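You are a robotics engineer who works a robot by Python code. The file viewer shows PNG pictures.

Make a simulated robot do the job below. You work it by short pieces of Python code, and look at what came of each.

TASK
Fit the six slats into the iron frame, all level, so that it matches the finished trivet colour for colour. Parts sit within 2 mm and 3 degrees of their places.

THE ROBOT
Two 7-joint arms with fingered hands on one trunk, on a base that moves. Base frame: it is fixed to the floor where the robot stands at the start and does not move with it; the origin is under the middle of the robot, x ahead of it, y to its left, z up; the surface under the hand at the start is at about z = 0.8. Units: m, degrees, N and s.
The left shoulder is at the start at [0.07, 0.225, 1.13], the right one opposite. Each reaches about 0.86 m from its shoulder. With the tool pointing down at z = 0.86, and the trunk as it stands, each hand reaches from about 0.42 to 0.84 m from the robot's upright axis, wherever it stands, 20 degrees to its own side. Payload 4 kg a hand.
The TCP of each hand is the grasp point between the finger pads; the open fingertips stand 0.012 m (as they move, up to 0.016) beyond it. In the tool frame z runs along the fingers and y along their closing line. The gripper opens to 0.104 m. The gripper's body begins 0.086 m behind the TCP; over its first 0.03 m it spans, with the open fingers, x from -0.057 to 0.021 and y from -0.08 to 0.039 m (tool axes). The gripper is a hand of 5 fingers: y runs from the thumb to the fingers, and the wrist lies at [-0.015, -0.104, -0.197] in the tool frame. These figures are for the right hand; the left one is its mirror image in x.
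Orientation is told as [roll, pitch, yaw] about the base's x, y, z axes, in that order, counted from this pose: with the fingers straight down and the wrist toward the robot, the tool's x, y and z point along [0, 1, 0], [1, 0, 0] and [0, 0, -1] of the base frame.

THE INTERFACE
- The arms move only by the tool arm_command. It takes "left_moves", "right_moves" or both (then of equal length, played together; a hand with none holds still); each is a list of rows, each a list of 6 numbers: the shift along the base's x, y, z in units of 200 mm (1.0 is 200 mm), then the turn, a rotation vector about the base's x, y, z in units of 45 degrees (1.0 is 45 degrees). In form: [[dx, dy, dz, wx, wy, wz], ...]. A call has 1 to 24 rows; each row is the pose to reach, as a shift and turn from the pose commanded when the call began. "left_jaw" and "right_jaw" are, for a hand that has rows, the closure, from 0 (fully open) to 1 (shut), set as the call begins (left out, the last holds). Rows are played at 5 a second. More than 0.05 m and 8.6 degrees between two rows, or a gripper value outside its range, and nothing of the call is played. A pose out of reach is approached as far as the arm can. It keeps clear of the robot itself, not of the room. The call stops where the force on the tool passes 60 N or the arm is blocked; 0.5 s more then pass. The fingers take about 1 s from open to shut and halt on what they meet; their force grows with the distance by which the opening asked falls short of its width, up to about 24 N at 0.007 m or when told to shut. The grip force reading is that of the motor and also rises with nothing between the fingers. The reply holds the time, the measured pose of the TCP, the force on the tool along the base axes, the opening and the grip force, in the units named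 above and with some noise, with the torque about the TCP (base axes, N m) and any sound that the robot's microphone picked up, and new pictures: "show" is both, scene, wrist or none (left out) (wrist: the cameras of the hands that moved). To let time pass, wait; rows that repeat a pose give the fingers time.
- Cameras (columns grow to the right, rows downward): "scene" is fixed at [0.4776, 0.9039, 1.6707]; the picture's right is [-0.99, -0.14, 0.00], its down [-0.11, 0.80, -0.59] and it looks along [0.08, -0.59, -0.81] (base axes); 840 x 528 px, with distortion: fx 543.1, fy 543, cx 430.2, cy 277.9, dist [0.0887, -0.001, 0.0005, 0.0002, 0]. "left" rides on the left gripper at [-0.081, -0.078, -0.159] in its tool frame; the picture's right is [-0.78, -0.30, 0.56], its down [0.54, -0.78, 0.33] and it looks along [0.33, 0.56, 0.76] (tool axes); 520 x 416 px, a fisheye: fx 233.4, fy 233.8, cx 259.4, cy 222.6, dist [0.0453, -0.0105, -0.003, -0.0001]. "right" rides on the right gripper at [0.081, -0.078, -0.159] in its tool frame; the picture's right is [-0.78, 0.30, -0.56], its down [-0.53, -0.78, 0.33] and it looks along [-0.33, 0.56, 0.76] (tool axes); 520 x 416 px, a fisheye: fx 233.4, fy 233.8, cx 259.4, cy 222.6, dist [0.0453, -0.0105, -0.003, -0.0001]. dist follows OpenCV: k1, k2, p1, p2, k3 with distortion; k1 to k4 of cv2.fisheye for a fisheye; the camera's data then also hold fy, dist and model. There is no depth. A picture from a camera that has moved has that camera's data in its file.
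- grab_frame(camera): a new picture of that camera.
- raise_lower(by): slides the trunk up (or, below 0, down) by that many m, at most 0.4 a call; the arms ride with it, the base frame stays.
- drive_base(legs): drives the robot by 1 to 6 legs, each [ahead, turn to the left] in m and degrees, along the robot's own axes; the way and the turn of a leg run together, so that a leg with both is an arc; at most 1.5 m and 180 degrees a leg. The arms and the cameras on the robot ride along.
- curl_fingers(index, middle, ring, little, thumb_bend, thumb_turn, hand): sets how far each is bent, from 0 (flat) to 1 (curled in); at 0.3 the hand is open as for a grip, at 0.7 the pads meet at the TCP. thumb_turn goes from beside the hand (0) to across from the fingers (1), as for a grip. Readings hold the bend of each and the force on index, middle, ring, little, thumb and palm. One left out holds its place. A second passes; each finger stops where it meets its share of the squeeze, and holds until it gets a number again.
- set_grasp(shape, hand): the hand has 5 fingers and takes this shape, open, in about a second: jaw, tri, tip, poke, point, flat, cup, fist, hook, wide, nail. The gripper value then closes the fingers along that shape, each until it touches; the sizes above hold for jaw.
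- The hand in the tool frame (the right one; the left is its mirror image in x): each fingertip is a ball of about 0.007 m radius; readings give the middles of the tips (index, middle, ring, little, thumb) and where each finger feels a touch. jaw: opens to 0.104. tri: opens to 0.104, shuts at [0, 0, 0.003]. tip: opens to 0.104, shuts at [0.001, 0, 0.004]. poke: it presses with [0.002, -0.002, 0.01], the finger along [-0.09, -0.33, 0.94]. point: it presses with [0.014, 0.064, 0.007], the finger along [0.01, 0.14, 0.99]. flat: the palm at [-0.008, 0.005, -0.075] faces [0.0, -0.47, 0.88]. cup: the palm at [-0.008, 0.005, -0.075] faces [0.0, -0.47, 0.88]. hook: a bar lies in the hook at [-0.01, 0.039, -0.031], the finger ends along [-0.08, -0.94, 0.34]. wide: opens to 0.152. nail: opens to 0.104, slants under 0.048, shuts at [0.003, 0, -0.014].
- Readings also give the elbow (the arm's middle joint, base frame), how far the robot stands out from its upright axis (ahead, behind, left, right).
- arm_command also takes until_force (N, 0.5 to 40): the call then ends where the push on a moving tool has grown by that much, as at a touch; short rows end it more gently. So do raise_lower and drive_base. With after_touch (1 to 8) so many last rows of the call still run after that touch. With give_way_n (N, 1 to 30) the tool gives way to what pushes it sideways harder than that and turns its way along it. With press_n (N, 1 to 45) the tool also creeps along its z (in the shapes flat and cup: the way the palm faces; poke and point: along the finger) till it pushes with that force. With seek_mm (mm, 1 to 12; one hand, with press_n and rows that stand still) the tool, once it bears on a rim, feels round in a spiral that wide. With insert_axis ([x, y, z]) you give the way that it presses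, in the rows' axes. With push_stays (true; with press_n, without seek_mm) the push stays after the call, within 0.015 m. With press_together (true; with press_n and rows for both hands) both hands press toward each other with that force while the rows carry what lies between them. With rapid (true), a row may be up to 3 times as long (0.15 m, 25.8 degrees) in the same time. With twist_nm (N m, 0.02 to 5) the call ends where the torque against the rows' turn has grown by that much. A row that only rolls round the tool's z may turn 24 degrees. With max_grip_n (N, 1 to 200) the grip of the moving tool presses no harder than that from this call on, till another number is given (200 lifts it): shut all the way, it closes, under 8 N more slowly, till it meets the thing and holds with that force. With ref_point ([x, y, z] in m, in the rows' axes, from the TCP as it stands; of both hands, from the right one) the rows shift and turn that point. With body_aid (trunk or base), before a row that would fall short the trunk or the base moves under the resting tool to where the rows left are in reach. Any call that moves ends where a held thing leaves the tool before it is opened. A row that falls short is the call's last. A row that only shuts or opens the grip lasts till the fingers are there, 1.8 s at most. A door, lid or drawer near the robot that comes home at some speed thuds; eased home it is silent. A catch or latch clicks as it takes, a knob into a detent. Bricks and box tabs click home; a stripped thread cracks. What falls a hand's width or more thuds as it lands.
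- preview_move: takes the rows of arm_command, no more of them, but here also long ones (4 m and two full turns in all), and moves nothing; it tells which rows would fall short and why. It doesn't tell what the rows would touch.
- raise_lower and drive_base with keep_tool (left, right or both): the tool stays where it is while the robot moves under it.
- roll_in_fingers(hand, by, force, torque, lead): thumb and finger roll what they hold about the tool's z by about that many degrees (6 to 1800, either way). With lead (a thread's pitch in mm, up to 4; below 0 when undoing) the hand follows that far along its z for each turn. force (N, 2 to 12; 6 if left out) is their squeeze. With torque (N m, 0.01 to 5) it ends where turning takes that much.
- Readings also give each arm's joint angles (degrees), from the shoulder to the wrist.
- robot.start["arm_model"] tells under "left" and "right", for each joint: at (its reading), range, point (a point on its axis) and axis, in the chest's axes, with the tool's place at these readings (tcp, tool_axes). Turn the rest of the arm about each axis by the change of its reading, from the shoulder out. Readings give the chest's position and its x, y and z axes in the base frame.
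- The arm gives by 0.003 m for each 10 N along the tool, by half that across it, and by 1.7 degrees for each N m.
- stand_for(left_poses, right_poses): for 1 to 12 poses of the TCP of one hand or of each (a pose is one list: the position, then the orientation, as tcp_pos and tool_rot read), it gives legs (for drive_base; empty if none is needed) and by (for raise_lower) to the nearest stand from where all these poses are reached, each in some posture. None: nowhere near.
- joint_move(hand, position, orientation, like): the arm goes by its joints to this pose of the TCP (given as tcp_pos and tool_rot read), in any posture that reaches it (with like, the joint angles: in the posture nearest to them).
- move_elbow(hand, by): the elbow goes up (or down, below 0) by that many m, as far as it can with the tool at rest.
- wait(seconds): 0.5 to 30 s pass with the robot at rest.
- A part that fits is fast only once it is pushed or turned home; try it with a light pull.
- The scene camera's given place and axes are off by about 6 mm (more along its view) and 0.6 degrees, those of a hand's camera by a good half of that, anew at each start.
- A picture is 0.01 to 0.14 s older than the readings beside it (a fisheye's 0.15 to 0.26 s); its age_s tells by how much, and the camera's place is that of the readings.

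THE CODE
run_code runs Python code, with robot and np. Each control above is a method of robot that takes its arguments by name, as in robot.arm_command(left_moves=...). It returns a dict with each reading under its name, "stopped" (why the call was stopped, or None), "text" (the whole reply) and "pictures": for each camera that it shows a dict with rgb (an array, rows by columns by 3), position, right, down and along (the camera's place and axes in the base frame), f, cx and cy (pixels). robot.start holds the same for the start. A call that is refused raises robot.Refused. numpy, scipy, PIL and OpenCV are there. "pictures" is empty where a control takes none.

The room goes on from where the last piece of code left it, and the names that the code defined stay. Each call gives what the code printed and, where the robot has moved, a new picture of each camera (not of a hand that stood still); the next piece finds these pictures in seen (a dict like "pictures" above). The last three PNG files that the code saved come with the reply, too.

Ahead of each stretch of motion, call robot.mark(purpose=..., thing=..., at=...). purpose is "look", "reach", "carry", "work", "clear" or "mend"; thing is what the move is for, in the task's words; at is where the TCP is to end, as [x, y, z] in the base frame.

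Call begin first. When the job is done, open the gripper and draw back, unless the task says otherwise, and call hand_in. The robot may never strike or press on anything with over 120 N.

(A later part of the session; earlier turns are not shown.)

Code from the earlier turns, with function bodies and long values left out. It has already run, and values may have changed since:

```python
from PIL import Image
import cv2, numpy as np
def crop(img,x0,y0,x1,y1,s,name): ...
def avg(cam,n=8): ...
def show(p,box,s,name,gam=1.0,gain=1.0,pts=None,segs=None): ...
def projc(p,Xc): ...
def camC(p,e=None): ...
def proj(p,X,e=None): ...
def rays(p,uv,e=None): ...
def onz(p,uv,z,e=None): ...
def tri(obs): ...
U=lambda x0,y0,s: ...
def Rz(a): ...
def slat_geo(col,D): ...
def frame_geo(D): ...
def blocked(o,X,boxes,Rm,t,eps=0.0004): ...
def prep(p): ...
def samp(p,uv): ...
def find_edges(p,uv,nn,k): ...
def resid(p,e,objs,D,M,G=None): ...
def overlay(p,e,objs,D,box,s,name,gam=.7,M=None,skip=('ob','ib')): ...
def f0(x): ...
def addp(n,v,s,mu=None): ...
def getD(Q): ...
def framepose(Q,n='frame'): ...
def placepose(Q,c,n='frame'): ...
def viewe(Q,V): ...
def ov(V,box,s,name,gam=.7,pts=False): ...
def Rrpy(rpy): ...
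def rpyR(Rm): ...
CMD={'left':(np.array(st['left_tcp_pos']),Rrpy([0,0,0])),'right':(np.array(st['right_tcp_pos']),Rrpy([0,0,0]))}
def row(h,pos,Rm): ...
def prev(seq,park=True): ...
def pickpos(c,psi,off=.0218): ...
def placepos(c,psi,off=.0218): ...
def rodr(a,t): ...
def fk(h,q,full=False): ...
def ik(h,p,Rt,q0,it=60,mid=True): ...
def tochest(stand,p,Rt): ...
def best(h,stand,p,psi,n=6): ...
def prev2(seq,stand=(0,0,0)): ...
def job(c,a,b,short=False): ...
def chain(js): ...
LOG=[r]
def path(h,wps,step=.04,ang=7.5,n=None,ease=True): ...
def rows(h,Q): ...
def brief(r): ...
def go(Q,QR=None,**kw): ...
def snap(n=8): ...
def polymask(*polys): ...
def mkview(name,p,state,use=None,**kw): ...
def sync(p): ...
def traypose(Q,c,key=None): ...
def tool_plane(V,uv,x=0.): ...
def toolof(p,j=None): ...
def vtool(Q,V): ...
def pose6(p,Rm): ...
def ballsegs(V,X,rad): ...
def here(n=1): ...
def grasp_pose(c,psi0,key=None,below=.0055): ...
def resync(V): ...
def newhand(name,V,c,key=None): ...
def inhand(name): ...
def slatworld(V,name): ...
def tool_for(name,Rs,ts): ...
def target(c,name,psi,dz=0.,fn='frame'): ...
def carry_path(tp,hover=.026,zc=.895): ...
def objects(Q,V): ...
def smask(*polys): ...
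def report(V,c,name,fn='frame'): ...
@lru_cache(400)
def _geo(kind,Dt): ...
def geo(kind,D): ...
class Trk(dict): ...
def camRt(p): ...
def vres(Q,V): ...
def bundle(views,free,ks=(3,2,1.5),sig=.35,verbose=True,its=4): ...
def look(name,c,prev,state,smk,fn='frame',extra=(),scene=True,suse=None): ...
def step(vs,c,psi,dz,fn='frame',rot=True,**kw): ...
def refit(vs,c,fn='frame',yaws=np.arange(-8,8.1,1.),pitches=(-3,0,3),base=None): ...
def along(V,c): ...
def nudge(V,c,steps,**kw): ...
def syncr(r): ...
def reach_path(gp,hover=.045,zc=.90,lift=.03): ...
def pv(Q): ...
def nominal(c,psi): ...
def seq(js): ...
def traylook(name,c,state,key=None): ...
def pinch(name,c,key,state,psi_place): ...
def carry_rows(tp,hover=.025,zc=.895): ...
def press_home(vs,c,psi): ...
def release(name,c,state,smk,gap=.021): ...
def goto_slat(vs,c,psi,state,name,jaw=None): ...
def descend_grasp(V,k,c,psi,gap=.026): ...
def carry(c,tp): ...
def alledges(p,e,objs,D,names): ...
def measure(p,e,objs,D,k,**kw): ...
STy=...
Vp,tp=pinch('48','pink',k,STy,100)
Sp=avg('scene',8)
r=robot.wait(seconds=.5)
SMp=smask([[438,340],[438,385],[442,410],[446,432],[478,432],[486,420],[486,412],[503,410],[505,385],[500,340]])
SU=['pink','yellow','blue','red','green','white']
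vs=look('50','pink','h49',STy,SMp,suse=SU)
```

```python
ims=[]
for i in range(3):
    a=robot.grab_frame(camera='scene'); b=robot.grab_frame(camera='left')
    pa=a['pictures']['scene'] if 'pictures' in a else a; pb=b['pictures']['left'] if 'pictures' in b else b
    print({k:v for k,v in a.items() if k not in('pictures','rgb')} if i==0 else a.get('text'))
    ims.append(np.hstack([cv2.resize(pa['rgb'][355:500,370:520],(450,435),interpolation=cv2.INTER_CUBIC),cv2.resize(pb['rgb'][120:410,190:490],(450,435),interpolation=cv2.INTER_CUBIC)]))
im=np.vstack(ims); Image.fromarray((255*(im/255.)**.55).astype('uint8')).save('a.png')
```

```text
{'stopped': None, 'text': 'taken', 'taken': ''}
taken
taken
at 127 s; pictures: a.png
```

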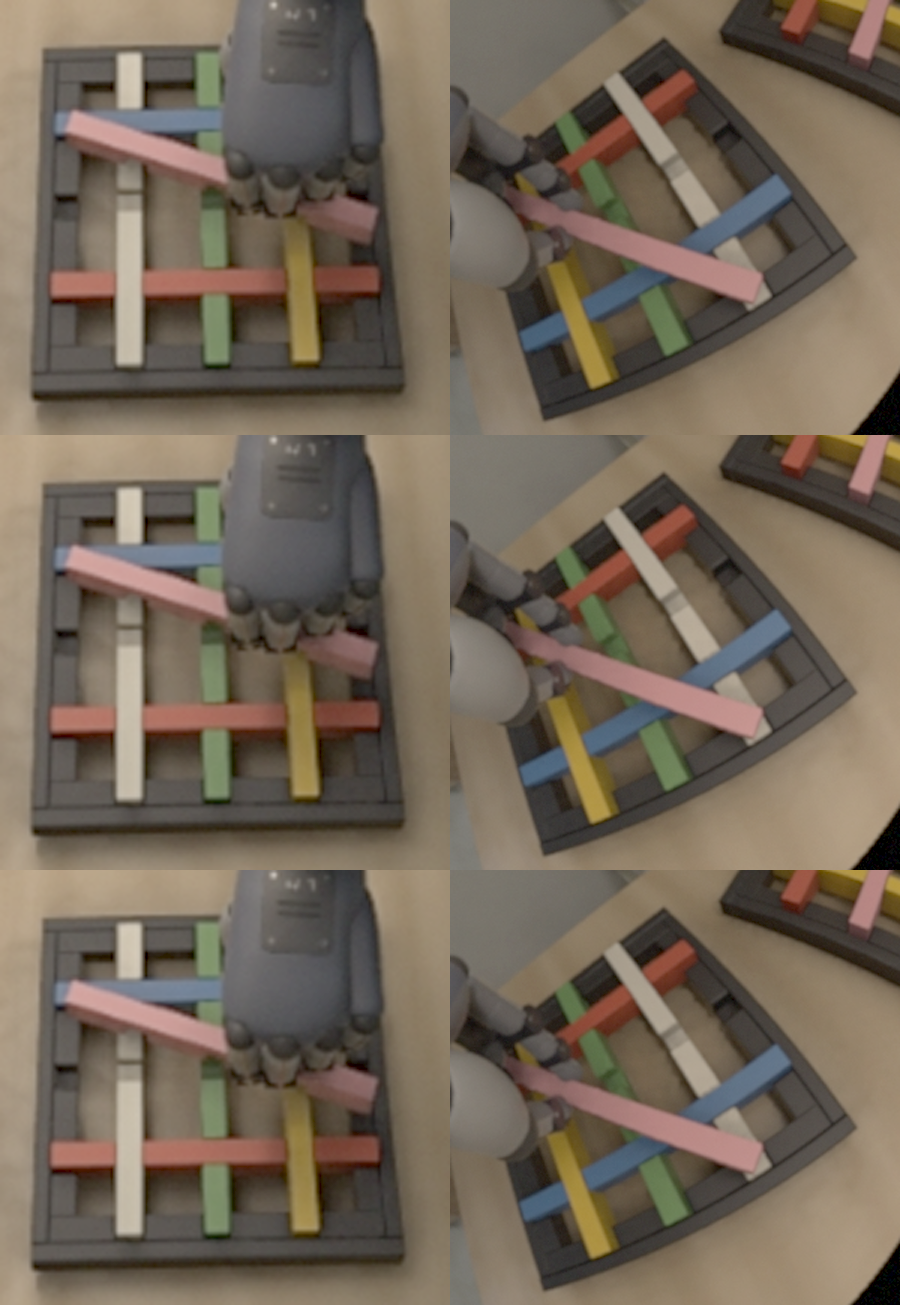

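```python
print(len(LOG), list(LOG[-1].keys()))
for r_ in LOG:
    try:
        tips=np.array(r_[[k for k in r_ if k.startswith('left') and 'tips' in k][0]]); ff=r_['left_finger forces']
        if ff[0]>2 or ff[4]>2:
            print(r_['t'], np.round(tips[0]*1000,1), np.round(tips[4]*1000,1), ff[0],ff[4], r_['left_gripper_force'], r_['left_finger_gap'], r_['left_tool_rot'][2], r_.get('left_bend', r_.get('left_finger bends')))
    except Exception as e: pass
print(LOG[-1]['text'])
```

```text
1.0, 1.0, 1.0, 0.68, 1.0]
25.7 [-0.7 10.8  4. ] [-0.5 -9.   3.4] 11.0 10.9 11.5 0.0081 12.3 [0.66, 1.0, 1.0, 1.0, 0.68, 1.0]
26.2 [-0.7 10.8  4. ] [-0.5 -9.   3.4] 11.0 10.9 11.8 0.0081 12.3 [0.66, 1.0, 1.0, 1.0, 0.68, 1.0]
27.5 [-0.7 10.8  4. ] [ -1.9 -11.    3.4] 11.5 11.5 11.7 0.0089 12.3 [0.66, 1.0, 1.0, 1.0, 0.68, 1.0]
28.0 [-0.7 10.8  4. ] [ -1.9 -11.    3.4] 11.5 11.7 11.9 0.0089 12.3 [0.66, 1.0, 1.0, 1.0, 0.68, 1.0]
29.0 [-0.7 10.8  4. ] [ -1.9 -11.    3.4] 11.6 11.5 12.2 0.0089 7.5 [0.66, 1.0, 1.0, 1.0, 0.68, 1.0]
29.5 [-0.7 10.8  4. ] [ -1.9 -11.    3.4] 10.9 10.8 12.2 0.0088 7.6 [0.66, 1.0, 1.0, 1.0, 0.68, 1.0]
30.4 [-0.9 11.3  4. ] [ -1.2 -10.3   3. ] 10.9 10.8 11.9 0.0062 7.6 [0.66, 1.0, 1.0, 1.0, 0.69, 1.0]
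30.9 [-0.9 11.3  4. ] [ -1.2 -10.3   3. ] 10.8 10.9 11.7 0.0062 7.6 [0.66, 1.0, 1.0, 1.0, 0.69, 1.0]
32.2 [-0.9 11.3  4. ] [ -1.2 -10.3   3. ] 10.7 11.2 12.0 0.0061 7.5 [0.66, 1.0, 1.0, 1.0, 0.69, 1.0]
32.7 [-0.9 11.3  4. ] [ -1.2 -10.3   3. ] 11.2 11.5 12.5 0.0069 7.6 [0.66, 1.0, 1.0, 1.0, 0.68, 1.0]
34.0 [-0.9 11.3  4. ] [ -1.2 -10.3   3. ] 11.4 11.6 11.6 0.007 7.6 [0.66, 1.0, 1.0, 1.0, 0.68, 1.0]
42.9 [-1.2  9.6  3.8] [  0.6 -12.1   1.9] 11.6 11.5 12.0 0.0071 81.7 [0.67, 0.96, 0.99, 0.99, 0.67, 1.0]
46.5 [-1.2  9.6  3.8] [  0.6 -12.1   1.9] 12.0 12.1 12.0 0.0063 102.4 [0.67, 1.0, 1.0, 1.0, 0.67, 1.0]
47.0 [-1.2  9.6  3.8] [  0.6 -12.1   1.9] 12.0 12.0 12.0 0.0063 102.3 [0.67, 1.0, 1.0, 1.0, 0.67, 1.0]
48.0 [-1.2  9.6  3.8] [  0.6 -12.1   1.9] 11.9 12.0 12.0 0.0063 102.3 [0.67, 1.0, 1.0, 1.0, 0.67, 1.0]
48.5 [-1.2  9.6  3.8] [  0.6 -12.1   1.9] 11.9 12.0 12.0 0.0063 102.3 [0.67, 1.0, 1.0, 1.0, 0.67, 1.0]
49.6 [-1.2  9.6  3.8] [ -0.6 -11.1   3.8] 12.0 12.0 12.4 0.0063 101.6 [0.67, 1.0, 1.0, 1.0, 0.67, 1.0]
50.1 [-1.2  9.6  3.8] [ -0.6 -11.1   3.8] 12.1 11.9 12.0 0.0063 101.6 [0.67, 1.0, 1.0, 1.0, 0.67, 1.0]
51.6 [-1.2  9.6  3.8] [ -0.6 -11.1   3.8] 12.3 12.3 11.3 0.0063 101.6 [0.67, 1.0, 1.0, 1.0, 0.67, 1.0]
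59.6 [-1.6  7.3  4.5] [  1.2 -13.2   2.7] 11.6 11.7 12.2 0.0052 81.4 [0.67, 0.97, 0.99, 0.99, 0.66, 1.0]
62.7 [-1.5  8.   4.6] [ -0.9 -13.1   3.6] 11.8 11.7 12.7 0.0049 13.6 [0.67, 1.0, 1.0, 1.0, 0.66, 1.0]
63.2 [-1.5  8.   4.6] [ -0.9 -13.1   3.6] 11.8 11.7 12.1 0.0049 13.7 [0.67, 1.0, 1.0, 1.0, 0.66, 1.0]
64.0 [-1.5  8.   4.6] [ -0.9 -13.1   3.6] 11.8 11.8 11.8 0.0049 11.3 [0.67, 1.0, 1.0, 1.0, 0.66, 1.0]
64.5 [-1.5  8.   4.6] [ -0.9 -13.1   3.6] 11.8 11.9 11.9 0.0049 11.3 [0.67, 1.0, 1.0, 1.0, 0.66, 1.0]
65.5 [-1.5  8.   4.6] [ -0.9 -13.1   3.6] 11.7 11.7 12.4 0.0049 11.1 [0.67, 1.0, 1.0, 1.0, 0.66, 1.0]
66.0 [-1.5  8.   4.6] [ -0.9 -13.1   3.6] 11.6 11.7 12.0 0.0049 11.1 [0.67, 1.0, 1.0, 1.0, 0.66, 1.0]
66.7 [-1.5  8.   4.6] [ -0.9 -13.1   3.6] 11.8 11.6 11.8 0.0049 10.3 [0.67, 1.0, 1.0, 1.0, 0.66, 1.0]
67.2 [-1.5  8.   4.6] [ -0.9 -13.1   3.6] 11.7 11.8 12.4 0.0049 10.5 [0.67, 1.0, 1.0, 1.0, 0.66, 1.0]
67.6 [-1.5  8.   4.6] [ -0.9 -13.1   3.6] 11.7 11.6 12.1 0.0049 10.0 [0.67, 1.0, 1.0, 1.0, 0.66, 1.0]
68.1 [-1.5  8.   4.6] [ -0.9 -13.1   3.6] 11.7 11.7 12.5 0.0049 10.0 [0.67, 1.0, 1.0, 1.0, 0.66, 1.0]
69.0 [-1.5  8.   4.6] [ -0.9 -13.1   3.6] 11.5 11.9 12.3 0.0049 10.0 [0.67, 1.0, 1.0, 1.0, 0.66, 1.0]
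69.5 [-1.5  8.   4.6] [ -0.9 -13.1   3.6] 11.4 11.9 11.9 0.0049 10.0 [0.67, 1.0, 1.0, 1.0, 0.66, 1.0]
70.8 [-1.5  8.   4.6] [ -0.9 -13.1   3.6] 11.5 12.5 12.0 0.0049 10.0 [0.67, 1.0, 1.0, 1.0, 0.66, 1.0]
79.6 [-0.9  8.8  3.8] [ -0.7 -12.9   2.4] 11.6 11.6 12.6 0.0082 -98.5 [0.68, 0.96, 0.98, 0.99, 0.66, 1.0]
81.3 [-0.9  8.8  3.8] [ -0.7 -12.9   2.4] 11.3 11.5 11.7 0.0081 -70.1 [0.68, 1.0, 1.0, 1.0, 0.66, 1.0]
86.3 [-0.9  8.8  3.8] [  0.1 -12.1   3.4] 11.1 11.1 11.8 0.0081 100.9 [0.68, 1.0, 1.0, 1.0, 0.66, 1.0]
86.8 [-0.9  8.8  3.8] [  0.1 -12.1   3.4] 11.1 11.0 12.1 0.0081 101.0 [0.68, 1.0, 1.0, 1.0, 0.66, 1.0]
87.4 [-0.9  8.8  3.8] [ -0.4 -13.6   3. ] 10.8 10.8 11.7 0.0079 102.3 [0.68, 1.0, 1.0, 1.0, 0.66, 1.0]
87.9 [-0.9  8.8  3.8] [ -0.4 -13.6   3. ] 10.8 10.8 11.9 0.0079 102.3 [0.68, 1.0, 1.0, 1.0, 0.66, 1.0]
89.0 [-0.9  8.8  3.8] [ -0.4 -13.6   3. ] 10.8 10.8 12.0 0.0079 101.5 [0.68, 1.0, 1.0, 1.0, 0.66, 1.0]
89.5 [-0.9  8.8  3.8] [ -0.4 -13.6   3. ] 10.8 10.8 12.5 0.0079 101.5 [0.68, 1.0, 1.0, 1.0, 0.66, 1.0]
90.5 [-0.9  8.8  3.8] [ -0.4 -13.6   3. ] 10.9 10.8 12.3 0.0079 101.5 [0.68, 1.0, 1.0, 1.0, 0.66, 1.0]
91.0 [-0.9  8.8  3.8] [ -0.4 -13.6   3. ] 10.8 10.7 11.9 0.0079 101.5 [0.68, 1.0, 1.0, 1.0, 0.66, 1.0]
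92.5 [-0.9  8.8  3.8] [ -0.1 -12.    3.3] 11.9 11.2 12.6 0.0078 101.4 [0.68, 1.0, 1.0, 1.0, 0.66, 1.0]
100.8 [-1.2  9.1  3.8] [ -0.8 -12.1   2.8] 11.5 11.7 11.5 0.0065 81.4 [0.68, 0.97, 0.99, 1.0, 0.66, 1.0]
104.5 [-1.2  9.1  3.8] [ -0.8 -12.1   2.8] 11.5 11.5 12.1 0.0064 12.1 [0.68, 1.0, 1.0, 1.0, 0.66, 1.0]
105.0 [-1.2  9.1  3.8] [ -0.8 -12.1   2.8] 11.4 11.5 12.3 0.0064 12.1 [0.68, 1.0, 1.0, 1.0, 0.66, 1.0]
105.8 [-1.2  9.1  3.8] [ -0.8 -12.1   2.8] 11.6 11.8 12.0 0.0063 12.7 [0.68, 1.0, 1.0, 1.0, 0.66, 1.0]
106.3 [-1.2  9.1  3.8] [ -0.8 -12.1   2.8] 11.9 11.9 12.0 0.006 12.6 [0.67, 1.0, 1.0, 1.0, 0.67, 1.0]
107.4 [-1.2  9.1  3.8] [ -0.8 -12.1   2.8] 11.9 11.9 12.0 0.006 11.6 [0.67, 1.0, 1.0, 1.0, 0.67, 1.0]
107.9 [-1.2  9.1  3.8] [ -0.8 -12.1   2.8] 11.9 11.8 12.3 0.006 11.7 [0.67, 1.0, 1.0, 1.0, 0.67, 1.0]
109.2 [-1.2  9.1  3.8] [ -1.4 -12.    4. ] 12.2 11.9 11.7 0.006 11.7 [0.67, 1.0, 1.0, 1.0, 0.67, 1.0]
109.7 [-1.2  9.1  3.8] [ -1.4 -12.    4. ] 12.1 11.9 11.7 0.006 11.7 [0.67, 1.0, 1.0, 1.0, 0.67, 1.0]
110.3 [-1.2  9.1  3.8] [ -1.4 -12.    4. ] 12.0 11.9 12.1 0.006 10.7 [0.67, 1.0, 1.0, 1.0, 0.67, 1.0]
110.8 [-1.2  9.1  3.8] [ -1.4 -12.    4. ] 11.9 12.0 12.1 0.006 10.7 [0.67, 1.0, 1.0, 1.0, 0.67, 1.0]
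111.7 [-1.2  9.1  3.8] [ -1.4 -12.    4. ] 12.0 11.9 12.7 0.006 10.7 [0.67, 1.0, 1.0, 1.0, 0.67, 1.0]
112.2 [-1.2  9.1  3.8] [ -1.4 -12.    4. ] 12.0 11.9 11.8 0.006 10.7 [0.67, 1.0, 1.0, 1.0, 0.67, 1.0]
113.9 [-1.2  9.1  3.8] [ -1.4 -12.    4. ] 12.2 12.1 12.1 0.0056 10.7 [0.67, 1.0, 1.0, 1.0, 0.67, 1.0]
121.5 [-1.8  8.   5.5] [ -0.3 -13.1   3.7] 10.3 10.4 11.5 0.0048 81.1 [0.67, 0.95, 0.97, 0.97, 0.66, 1.0]
124.7 [-1.1  9.3  4.9] [ -0.9 -11.2   2.6] 11.9 11.9 11.8 0.0031 100.9 [0.66, 1.0, 1.0, 1.0, 0.67, 1.0]
125.2 [-1.1  9.3  4.9] [ -0.9 -11.2   2.6] 11.9 11.9 12.2 0.0031 100.9 [0.66, 1.0, 1.0, 1.0, 0.67, 1.0]
126.2 [-8.4  6.6  4.5] [  4.5 -10.9   1.6] 10.2 10.2 12.1 0.003 95.7 [0.7, 1.0, 1.0, 1.0, 0.67, 1.0]
126.7 [-3.2  6.7  4. ] [  4.1 -11.8   2.5] 15.9 15.9 12.0 0.0034 95.7 [0.68, 1.0, 1.0, 1.0, 0.66, 1.0]
t: 126.7
left_tcp_pos: [0.4888, 0.578, 0.8493]
left_tool_rot: [-1.0, -4.7, 95.7]
left_ft_force: [0.3, 0.0, -0.6]
left_mean force: [-0.23, -0.02, -0.2]
left_torque: [-0.01, -0.02, 0.01]
left_finger_gap: 0.0034
left_gripper_force: 12.0
left_shape: tip
left_bend: [0.68, 1.0, 1.0, 1.0, 0.66, 1.0]
left_finger forces: [15.9, 0.0, 0.0, 0.1, 15.9, 0.0]
left_fingertips: [[-0.0032, 0.0067, 0.004], [0.0075, -0.002, -0.0593], [0.0261, -0.0044, -0.0642], [0.0378, -0.0059, -0.0696], [0.0041, -0.0118, 0.0025]]
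left_touch: [[-0.0011, 0.0038, 0.0035], -, -, -, [0.0027, -0.0076, 0.0031]]
left_joint angles: [97.2, 85.8, -115.1, 108.0, 48.6, -94.1, 123.3]
left_elbow: [0.2037, 0.5533, 1.1307]
right_tcp_pos: [0.4797, -0.3391, 1.0989]
right_tool_rot: [0.0, 0.0, 0.0]
right_ft_force: [-0.2, -0.4, 0.4]
right_mean force: [0.24, 0.02, 0.26]
right_torque: [-0.02, 0.01, 0.02]
right_finger_gap: 0.1036
right_gripper_force: 0.0
right_shape: jaw
right_bend: [0.3, 0.3, 0.3, 0.3, 0.3, 0.97]
right_finger forces: [0.1, 0.1, 0.0, 0.0, 0.0, 0.0]
right_fingertips: [[0.0053, 0.058, 0.0027], [-0.0111, 0.0585, 0.0041], [-0.0283, 0.0595, 0.0], [-0.0427, 0.0572, -0.0189], [0.0002, -0.0584, 0.0014]]
right_joint angles: [91.8, 87.4, -54.4, 131.5, -90.9, 91.3, -136.4]
right_elbow: [0.1915, -0.551, 1.147]
trunk travel left (down, up): [-0.628, 0.312]
robot x, y, heading: [0.0903, -0.0016, 0.1]
stands out: [0.468, 0.27, 0.617, 0.623]
chest position: [0.0887, 0.0003, 1.1342]
chest axes: [[1.0, 0.0, -0.0001], [0.0, 1.0, 0.0], [0.0001, 0.0, 1.0]]
at 127 s; pictures: none, as the robot has not moved
```

```python
robot.mark(purpose='mend',thing='pink slat',at=[float(v) for v in CMD['left'][0]])
r=go(here(3),max_grip_n=7)
Sp=avg('scene',4); show(Sp,(370,355,520,500),6,'b.png',gam=.55)
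p=snap(); show(p,(190,115,490,416),3,'a.png',gam=.55)
```

```text
stopped=None; t=127.9; tcp_pos=[0.4888, 0.578, 0.8494]; tool_rot=[-1.0, -4.7, 95.8]; ft_force=[0.4, -0.4, 0.6]; torque=[-0.02, 0.01, -0.02]; finger_gap=0.0035; gripper_force=6.6; finger forces=[7.6, 0.0, 0.1, 0.0, 7.4, 0.0]; joint angles=[97.2, 85.8, -115.1, 108.0, 48.6, -94.1, 123.3]; elbow=[0.2037, 0.5533, 1.1307]; chest position=[0.0887, 0.0004, 1.1342]
  tips [-0.001, 0.0089, 0.0046] [-0.0042, -0.0116, 0.0029]
  extra {'left_mean force': [-0.07, -0.17, 0.12], 'left_touch': [[-0.0023, 0.0043, 0.0042], None, None, None, [-0.0037, -0.007, 0.0033]], 'right_mean force': [0.12, -0.02, 0.0], "left joints allow a turn about the tool's z of": [260.0, -70.0]}
cam-tool [489.77 577.23 851.4 ] [-1.   -4.62 95.64]  cmd [488.24 576.51 850.06] [-1.   -4.71 95.77] std [0. 0. 0.]
at 128 s; pictures: scene, b.png, a.png
```

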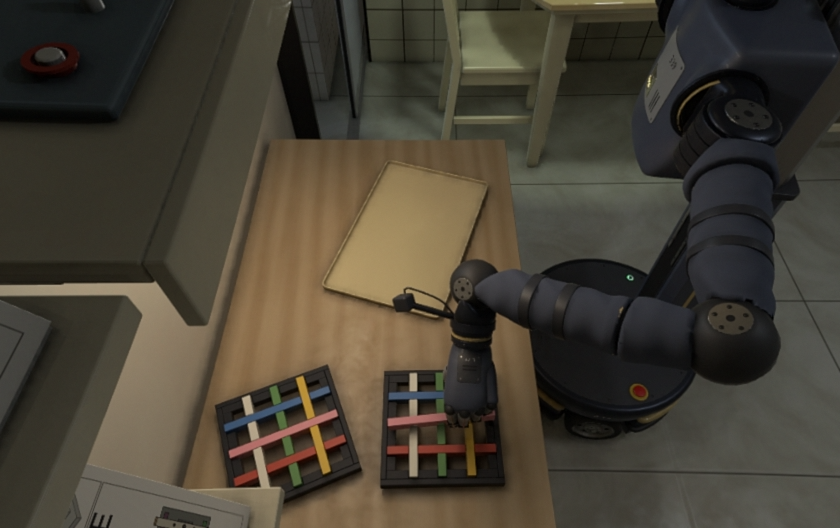

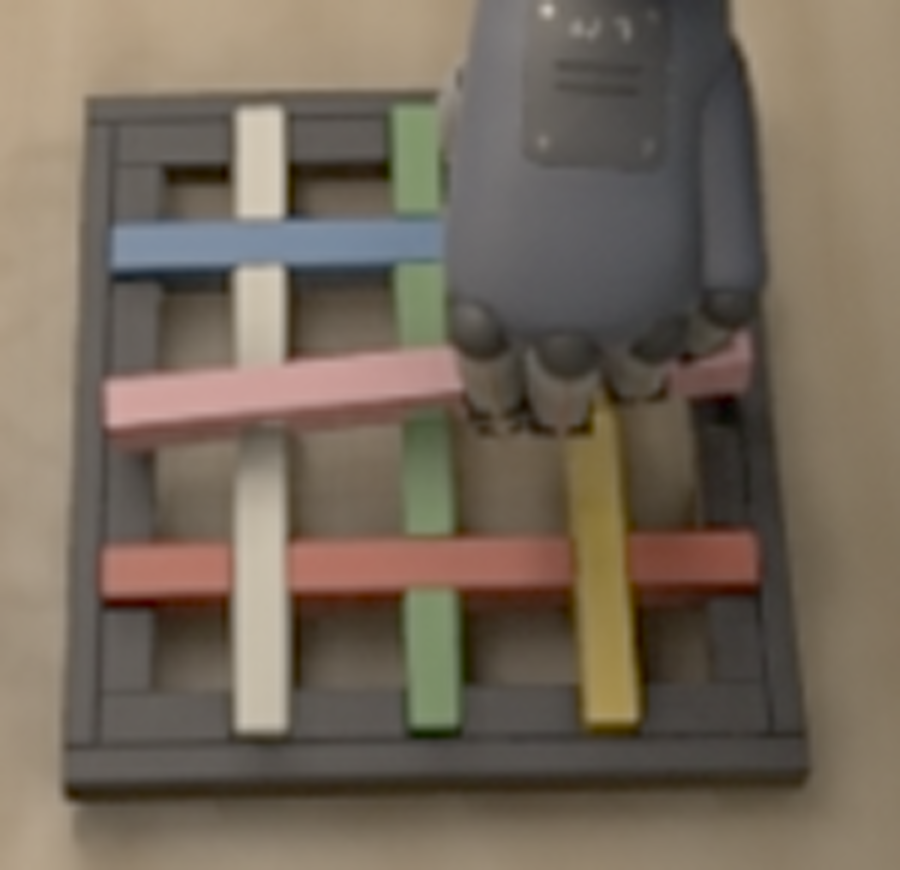

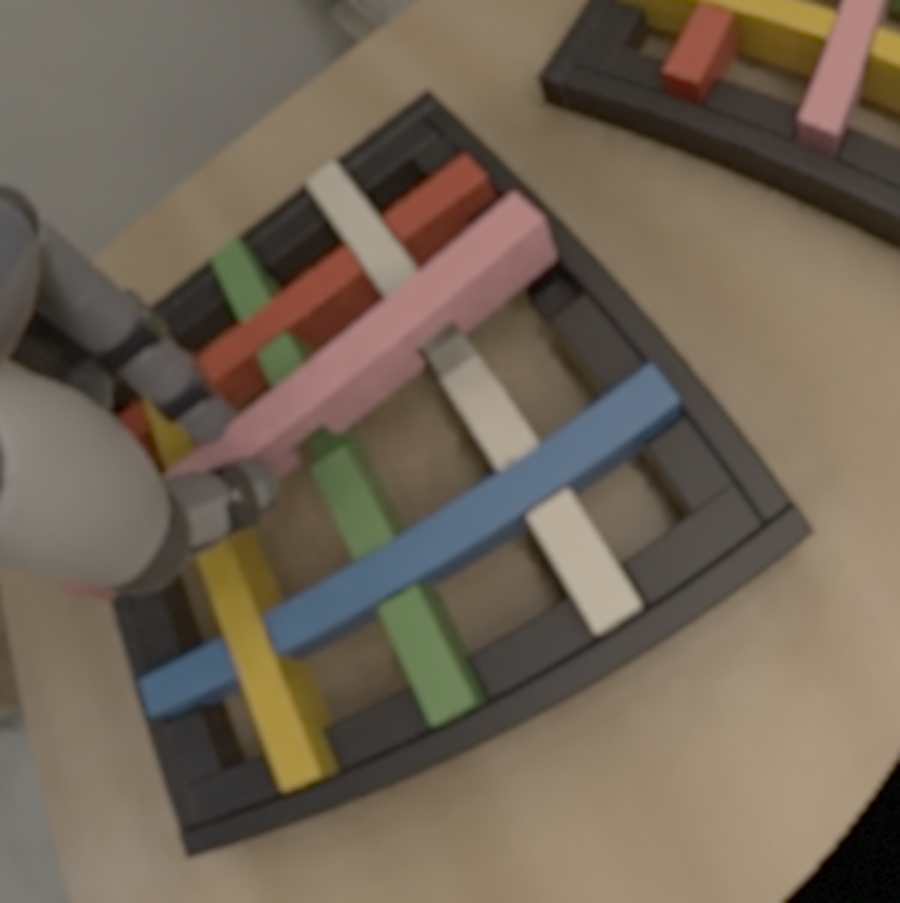

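```python
vs=look('51','pink','h49',STy,SMp,suse=SU)
refit(vs,'pink',yaws=np.arange(-9,3.1,1.),pitches=(-2,0,2),base='h49')
r=robot.wait(seconds=.5); brief(r)
vs=look('52','pink','h51',STy,SMp,suse=SU)
refit(vs,'pink',yaws=np.arange(-9,9.1,1.),pitches=(-2,0,2),base='h51')
ov(vs[0],(220,115,490,416),4,'a.png',.55); ov(vs[1],(370,355,520,500),6,'b.png',.55)
```

```text
cam-tool [489.77 577.23 851.4 ] [-1.   -4.62 95.64]  cmd [488.24 576.51 850.06] [-1.   -4.71 95.77] std [0. 0. 0.]
h51 [-19.99   0.51  17.75  -2.21   6.29  13.54] +- [ 0.25  0.29  0.33 15.24  8.85  4.33]
51 973 med 0.17 [ 0.21  0.71  1.02 -0.15 -3.83  0.93]
S51 194 med 0.23 
slat in place axes: mid [-0.64  2.44 20.55] ends [array([-84.17,   3.63,  21.43]), array([82.9 ,  1.25, 19.67])] rot [ 0.18  0.6  -0.82]
(np.float64(228.58356133862372), np.float64(-4.0), 2)
h51 [-19.76  -0.35  17.46  15.52 -15.66  -4.81] +- [0.19 0.16 0.24 6.75 4.75 2.41]
51 1033 med 0.16 [ 0.19  0.72  1.03 -0.18 -3.79  0.8 ]
S51 205 med 0.17 
slat in place axes: mid [-0.95  1.58 20.77] ends [array([-84.25,  -4.6 ,  22.34]), array([82.36,  7.77, 19.2 ])] rot [-0.87  1.08  4.24]
stopped=None; t=128.4; tcp_pos=[0.4888, 0.5781, 0.8493]; tool_rot=[-1.0, -4.7, 95.8]; ft_force=[0.0, 0.5, -0.3]; torque=[0.0, 0.0, 0.01]; finger_gap=0.003; gripper_force=6.7; finger forces=[7.4, 0.1, 0.0, 0.0, 7.3, 0.0]; joint angles=[97.2, 85.8, -115.1, 108.0, 48.6, -94.1, 123.3]; elbow=[0.2037, 0.5533, 1.1307]; chest position=[0.0887, 0.0004, 1.1342]
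  tips [-0.001, 0.0089, 0.0046] [-0.0022, -0.011, 0.0029]
  extra {'left_mean force': [0.13, -0.12, -0.5], 'left_touch': [[-0.0006, 0.0047, 0.0046], None, None, None, [-0.0037, -0.0075, 0.0044]], 'right_mean force': [0.57, -0.27, 0.08]}
cam-tool [489.79 577.3  851.33] [-0.98 -4.61 95.65]  cmd [488.24 576.51 850.06] [-1.   -4.71 95.77] std [0. 0. 0.]
h52 [-19.2   -1.36  17.79 -22.88 -60.78  24.58] +- [ 0.48  0.29  0.28 14.88  6.12  2.83]
52 874 med 0.15 [-0.11  0.73  1.03 -0.29 -2.24  0.99]
S52 204 med 0.17 
slat in place axes: mid [-1.57  0.66 20.28] ends [array([-84.96,  -3.03,  16.7 ]), array([81.82,  4.35, 23.87])] rot [-0.08 -2.46  2.54]
(np.float64(175.61402173567026), np.float64(5.0), 2)
h52 [-17.99  -1.99  18.47  -0.23  30.74   2.42] +- [0.19 0.16 0.24 7.18 4.7  2.31]
52 979 med 0.15 [-0.08  0.7   1.05 -0.47 -2.28  1.15]
S52 206 med 0.18 
slat in place axes: mid [-2.8   0.18 19.51] ends [array([-86.  ,   1.03,  27.08]), array([80.4 , -0.66, 11.95])] rot [-0.46  5.2  -0.58]
at 128 s; pictures: scene, a.png, b.png
```

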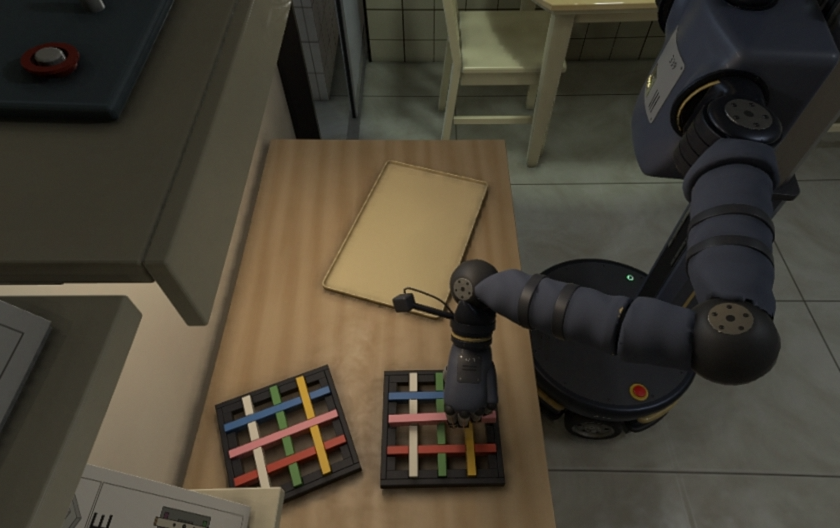

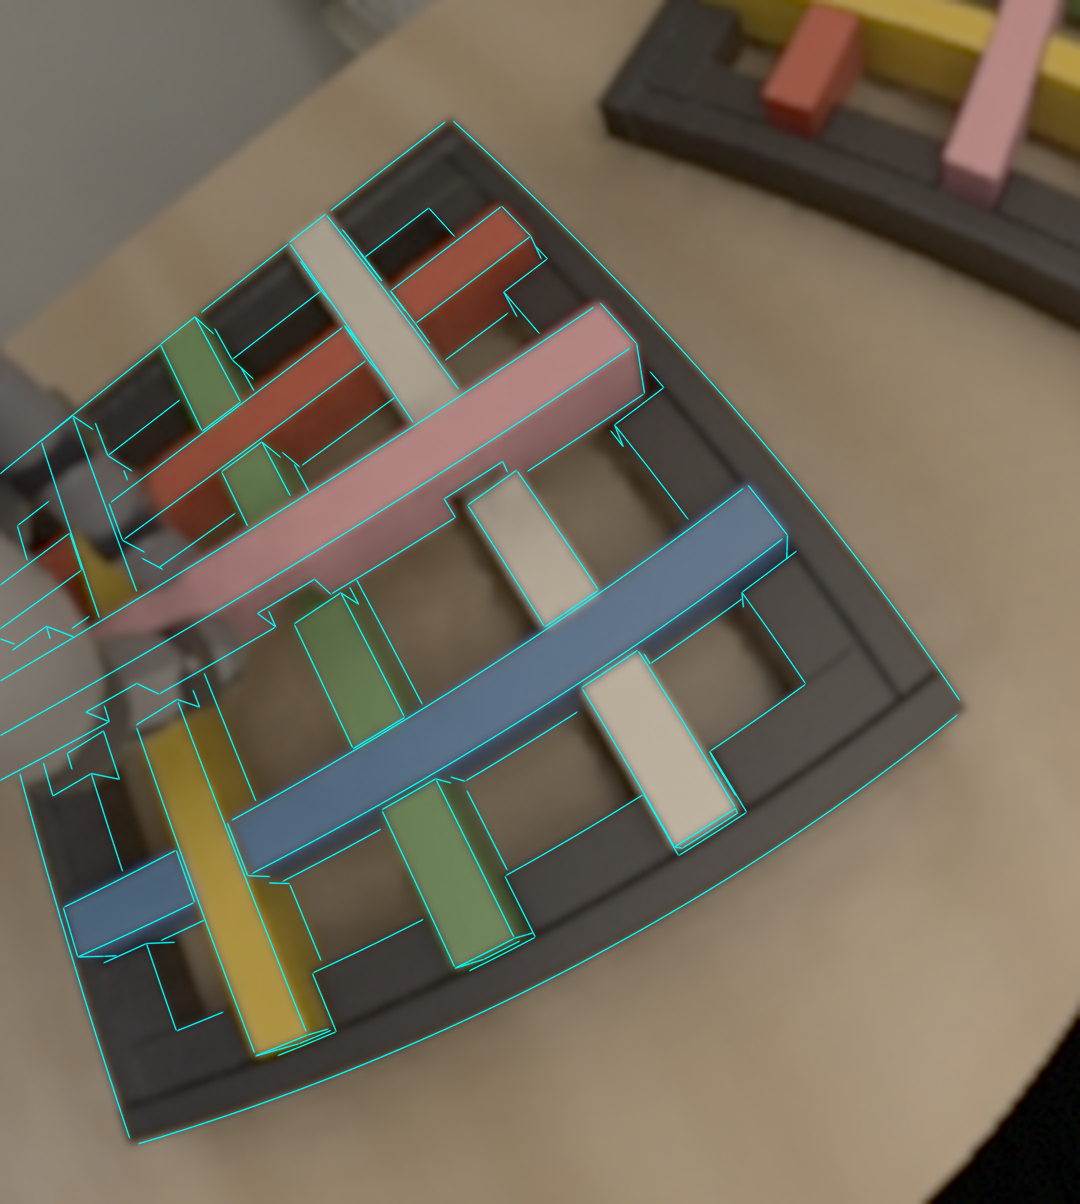

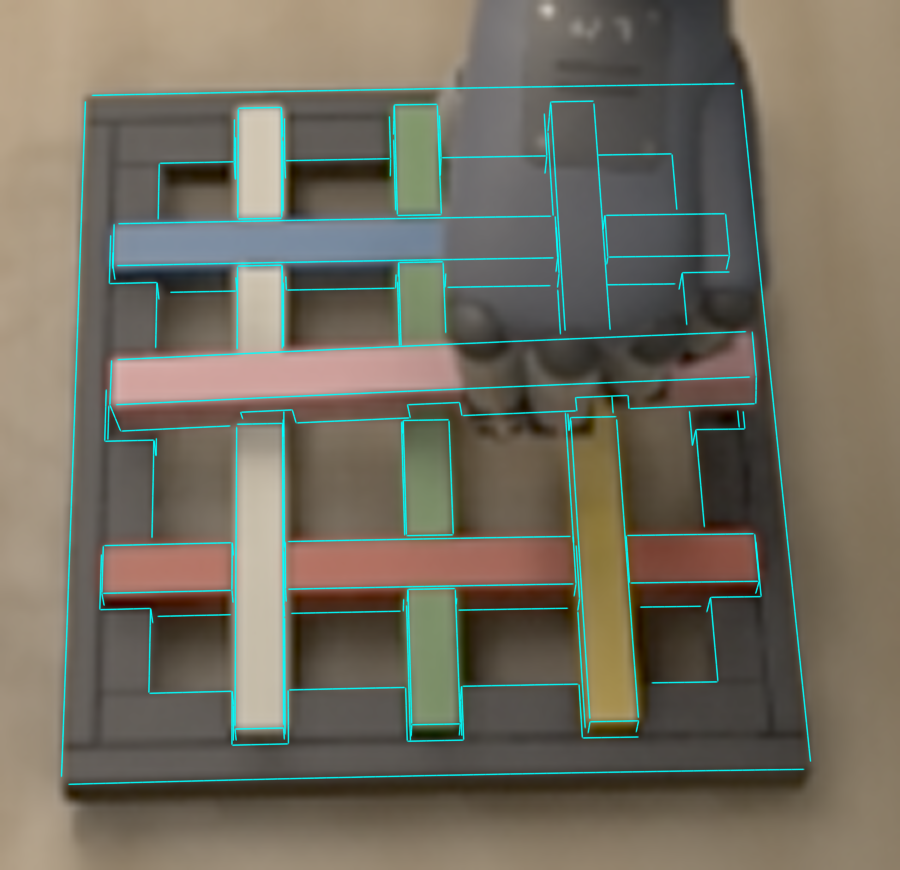

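```python
resync(vs[0]); print(along(vs[0],'pink'))
robot.mark(purpose='carry',thing='pink slat',at=[float(v) for v in CMD['left'][0]+[0.0016,0,-.008]])
r=nudge(vs[0],'pink',[(.8,-.4,-1.5),(1.4,-.4,-4.5),(1.4,-.4,-7.5)],until_force=2.5)
if r['stopped']: syncr(r)
r=robot.wait(seconds=.5); brief(r)
SMp=smask([[438,340],[438,385],[442,412],[446,435],[478,435],[486,424],[486,414],[503,412],[505,385],[500,340]])
vs=look('53','pink','h52',STy,SMp,suse=SU)
refit(vs,'pink',yaws=np.arange(-2,2.1,1.),pitches=np.arange(-8,8.1,1.),base='h52')
ov(vs[0],(220,115,490,416),4,'a.png',.55); ov(vs[1],(370,355,520,500),6,'b.png',.55)
```

```text
(array([ 0.9857,  0.1683, -0.    ]), array([-0.1683,  0.9857,  0.    ]))
stopped=None; t=129.4; tcp_pos=[0.491, 0.5778, 0.8426]; tool_rot=[-1.0, -4.7, 95.8]; ft_force=[-0.1, 1.0, -0.4]; torque=[0.02, -0.04, 0.04]; finger_gap=0.0029; gripper_force=7.1; finger forces=[7.3, 0.0, 0.0, 0.0, 7.0, 0.0]; joint angles=[96.2, 85.1, -115.5, 107.3, 48.5, -93.1, 124.3]; elbow=[0.207, 0.5494, 1.1306]; chest position=[0.0886, 0.0004, 1.1342]
  tips [-0.001, 0.0089, 0.0046] [-0.0022, -0.0128, 0.0035]
  extra {'left_touch': [[-0.0012, 0.0055, 0.0044], None, None, None, [-0.0015, -0.0074, 0.0043]], "left joints allow a turn about the tool's z of": [260.0, -70.0]}
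stopped=None; t=129.9; tcp_pos=[0.491, 0.5777, 0.8426]; tool_rot=[-1.0, -4.7, 95.8]; ft_force=[-0.9, 0.5, 0.3]; torque=[0.0, 0.04, 0.07]; finger_gap=0.0029; gripper_force=7.2; finger forces=[7.5, 0.1, 0.0, 0.0, 7.1, 0.0]; joint angles=[96.2, 85.0, -115.5, 107.3, 48.5, -93.1, 124.2]; elbow=[0.207, 0.5494, 1.1306]; chest position=[0.0887, 0.0004, 1.1342]
  tips [-0.001, 0.0089, 0.0046] [-0.0022, -0.0128, 0.0035]
  extra {'left_mean force': [0.23, 0.85, -0.37], 'left_touch': [[-0.0009, 0.0051, 0.0038], None, None, None, [-0.0016, -0.0074, 0.0042]], 'right_mean force': [-0.4, 0.14, -0.38]}
cam-tool [491.5  577.58 843.15] [-1.08 -4.58 95.76]  cmd [490.03 577.21 843.08] [-0.83 -4.64 95.66] std [0. 0. 0.]
h53 [-18.63  -1.73  17.31 -12.54 -55.45  -5.73] +- [0.19 0.16 0.23 7.24 4.62 2.28]
53 992 med 0.13 [-0.81  0.65  0.27 -1.64 -1.85  1.02]
S53 205 med 0.14 
slat in place axes: mid [-0.76 -0.16 13.44] ends [array([-84.27,   0.33,  16.16]), array([82.74, -0.65, 10.72])] rot [-0.08  1.87 -0.34]
(np.float64(233.96861107649602), np.float64(0.0), np.float64(-4.0))
h53 [-18.71  -1.74  17.29 -12.31  13.28  -5.91] +- [0.19 0.17 0.23 7.36 4.65 2.25]
53 987 med 0.13 [-0.8   0.64  0.27 -1.68 -1.89  1.01]
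S53 204 med 0.14 
slat in place axes: mid [-0.69 -0.18 13.45] ends [array([-84.19,   0.34,  16.09]), array([82.82, -0.69, 10.81])] rot [-0.09  1.81 -0.35]
at 130 s; pictures: scene, left, a.png, b.png
```

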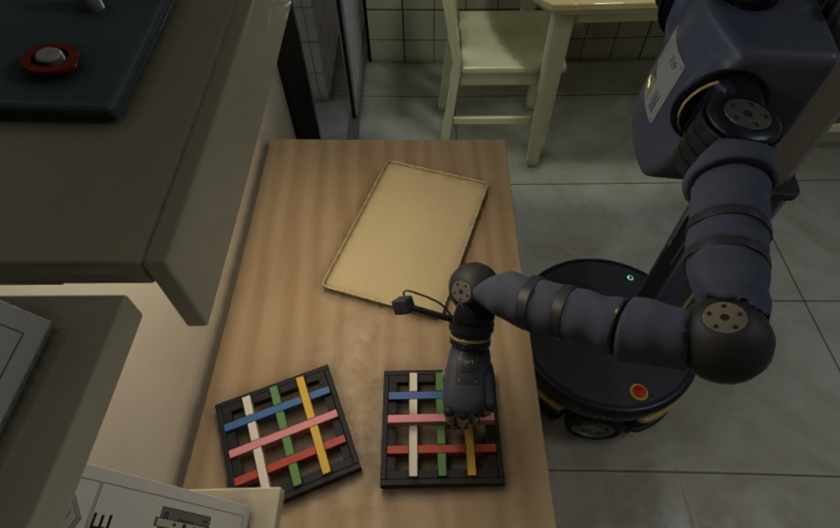

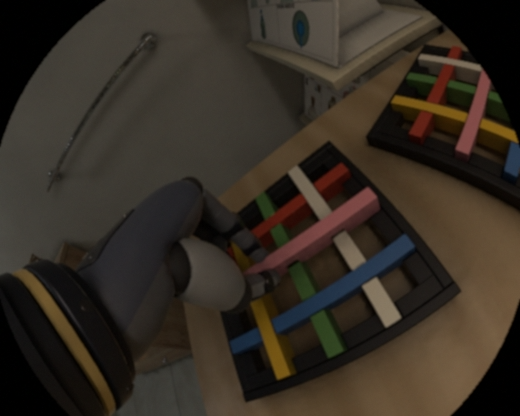

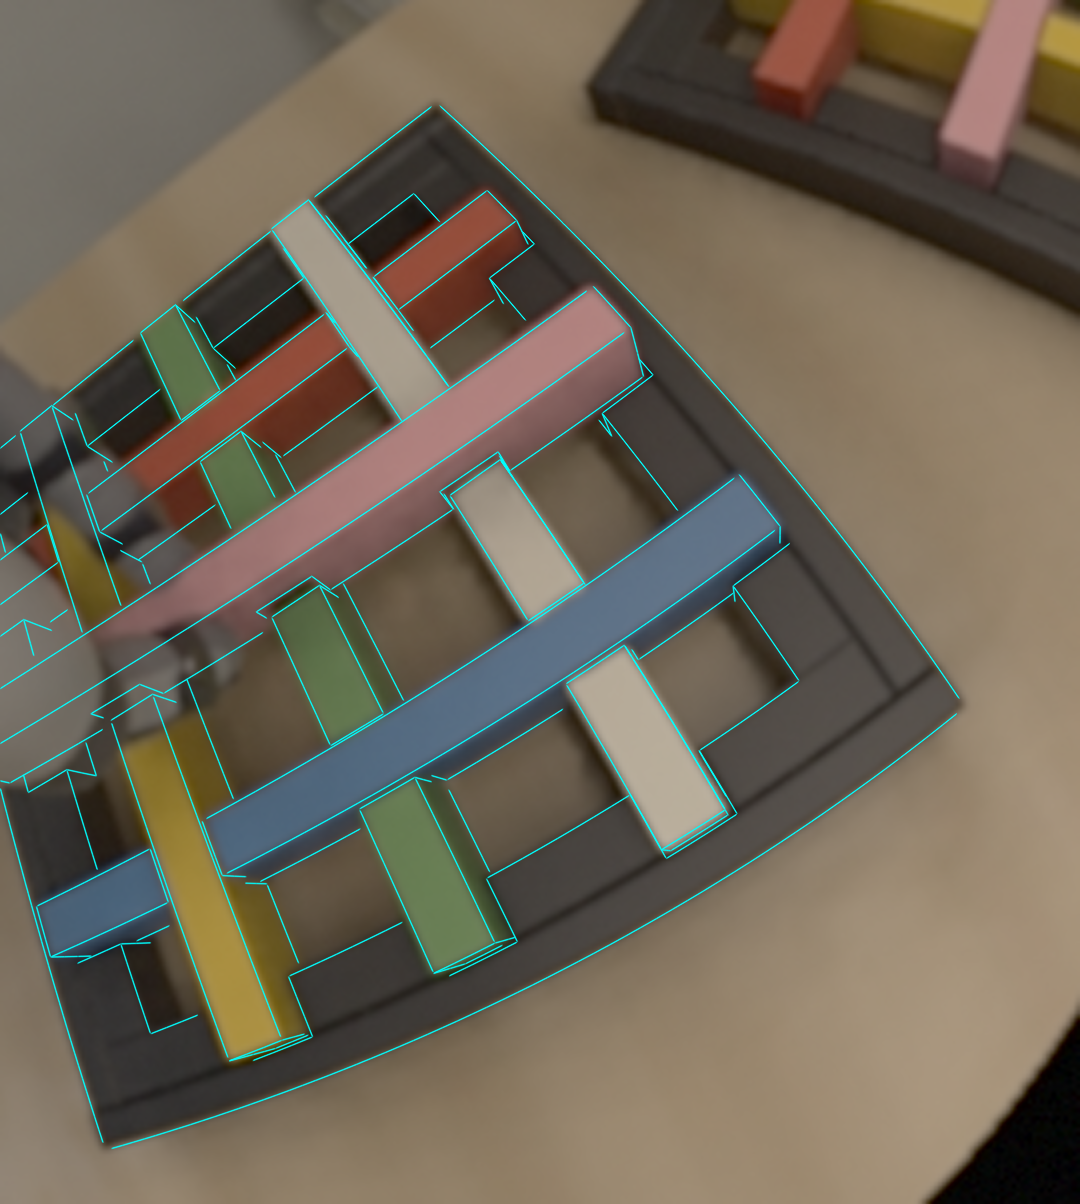

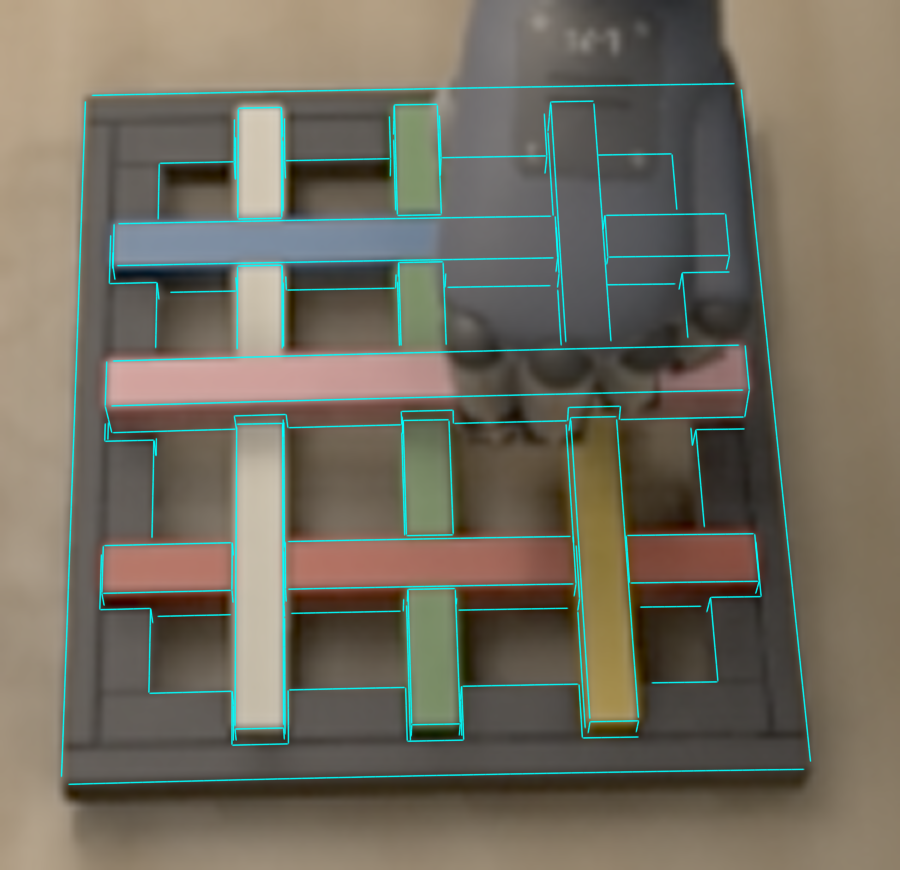

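```python
resync(vs[0])
robot.mark(purpose='carry',thing='pink slat',at=[float(v) for v in CMD['left'][0]+[0,0,-.005]])
r=nudge(vs[0],'pink',[(.1,.15,-1,.5),(.2,.3,-2.5,1.),(.2,.3,-5,1.)],until_force=2.5)
if r['stopped']: syncr(r)
r=robot.wait(seconds=.5); brief(r)
vs=look('54','pink','h53',STy,SMp,suse=SU)
refit(vs,'pink',yaws=np.arange(-2,2.1,1.),pitches=np.arange(-6,6.1,1.),base='h53')
ov(vs[0],(220,115,490,416),4,'a.png',.55); ov(vs[1],(370,355,520,500),6,'b.png',.55)
```

```text
stopped=stopped in row 3 (left hand): the force on the tool changed by as much as was asked; the commanded pose now lies on the row's line, as far along as the tool got; t=131.3; tcp_pos=[0.4898, 0.5769, 0.8398]; tool_rot=[-1.1, -4.6, 96.8]; ft_force=[0.6, 0.8, 1.4]; torque=[0.02, -0.01, 0.03]; finger_gap=0.0045; gripper_force=7.2; finger forces=[7.9, 0.0, 0.0, 0.0, 7.1, 0.0]; joint angles=[95.7, 84.5, -115.5, 106.6, 48.8, -93.0, 125.3]; elbow=[0.2095, 0.5543, 1.1324]; chest position=[0.0886, 0.0003, 1.1342]
  tips [-0.001, 0.0089, 0.0046] [-0.0001, -0.012, 0.0025]
  extra {'left_touch': [[-0.0019, 0.0049, 0.0042], None, None, None, [0.0001, -0.0066, 0.0034]], "left joints allow a turn about the tool's z of": [260.0, -60.0], 'stopped in row 3 (left hand)': "the force on the tool changed by as much as was asked; the commanded pose now lies on the row's line, as far along as the tool got"}
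stopped=None; t=131.8; tcp_pos=[0.4897, 0.5769, 0.8398]; tool_rot=[-1.1, -4.6, 96.7]; ft_force=[-0.5, -0.5, 0.6]; torque=[0.03, 0.01, -0.03]; finger_gap=0.0045; gripper_force=7.1; finger forces=[7.6, 0.0, 0.0, 0.1, 7.1, 0.0]; joint angles=[95.7, 84.5, -115.5, 106.6, 48.8, -93.0, 125.3]; elbow=[0.2095, 0.5543, 1.1324]; chest position=[0.0886, 0.0003, 1.1342]
  tips [-0.001, 0.0089, 0.0046] [-0.0001, -0.012, 0.0025]
  extra {'left_mean force': [0.24, 0.92, 0.76], 'left_touch': [[-0.0015, 0.005, 0.0044], None, None, None, [0.0, -0.0066, 0.0026]], 'right_mean force': [-0.28, 0.33, 0.33]}
cam-tool [490.79 577.77 838.91] [-1.05 -4.66 96.61]  cmd [489.8 576.9 839.8] [-1.1 -4.6 96.8] std [0. 0. 0.]
h54 [-18.87  -2.73  16.32   4.31 -38.84  59.17] +- [0.17 0.16 0.22 6.79 4.26 2.04]
54 952 med 0.14 [-0.56 -1.06 -0.43 -2.74 -1.87  0.37]
S54 207 med 0.14 
slat in place axes: mid [ 0.03 -0.13 11.08] ends [array([-83.41,   4.25,  10.91]), array([83.46, -4.5 , 11.24])] rot [-0.32 -0.11 -3.  ]
(np.float64(158.14507184239977), np.float64(2.0), np.float64(-5.0))
h54 [-18.9   -2.76  16.26   3.3   47.6   24.89] +- [0.17 0.16 0.22 6.85 4.29 2.02]
54 951 med 0.14 [-0.54 -1.07 -0.42 -2.78 -1.91  0.4 ]
S54 207 med 0.14 
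slat in place axes: mid [ 0.05 -0.16 11.13] ends [array([-83.38,   4.25,  10.9 ]), array([83.48, -4.58, 11.36])] rot [-0.37 -0.16 -3.03]
at 132 s; pictures: scene, left, a.png, b.png
```

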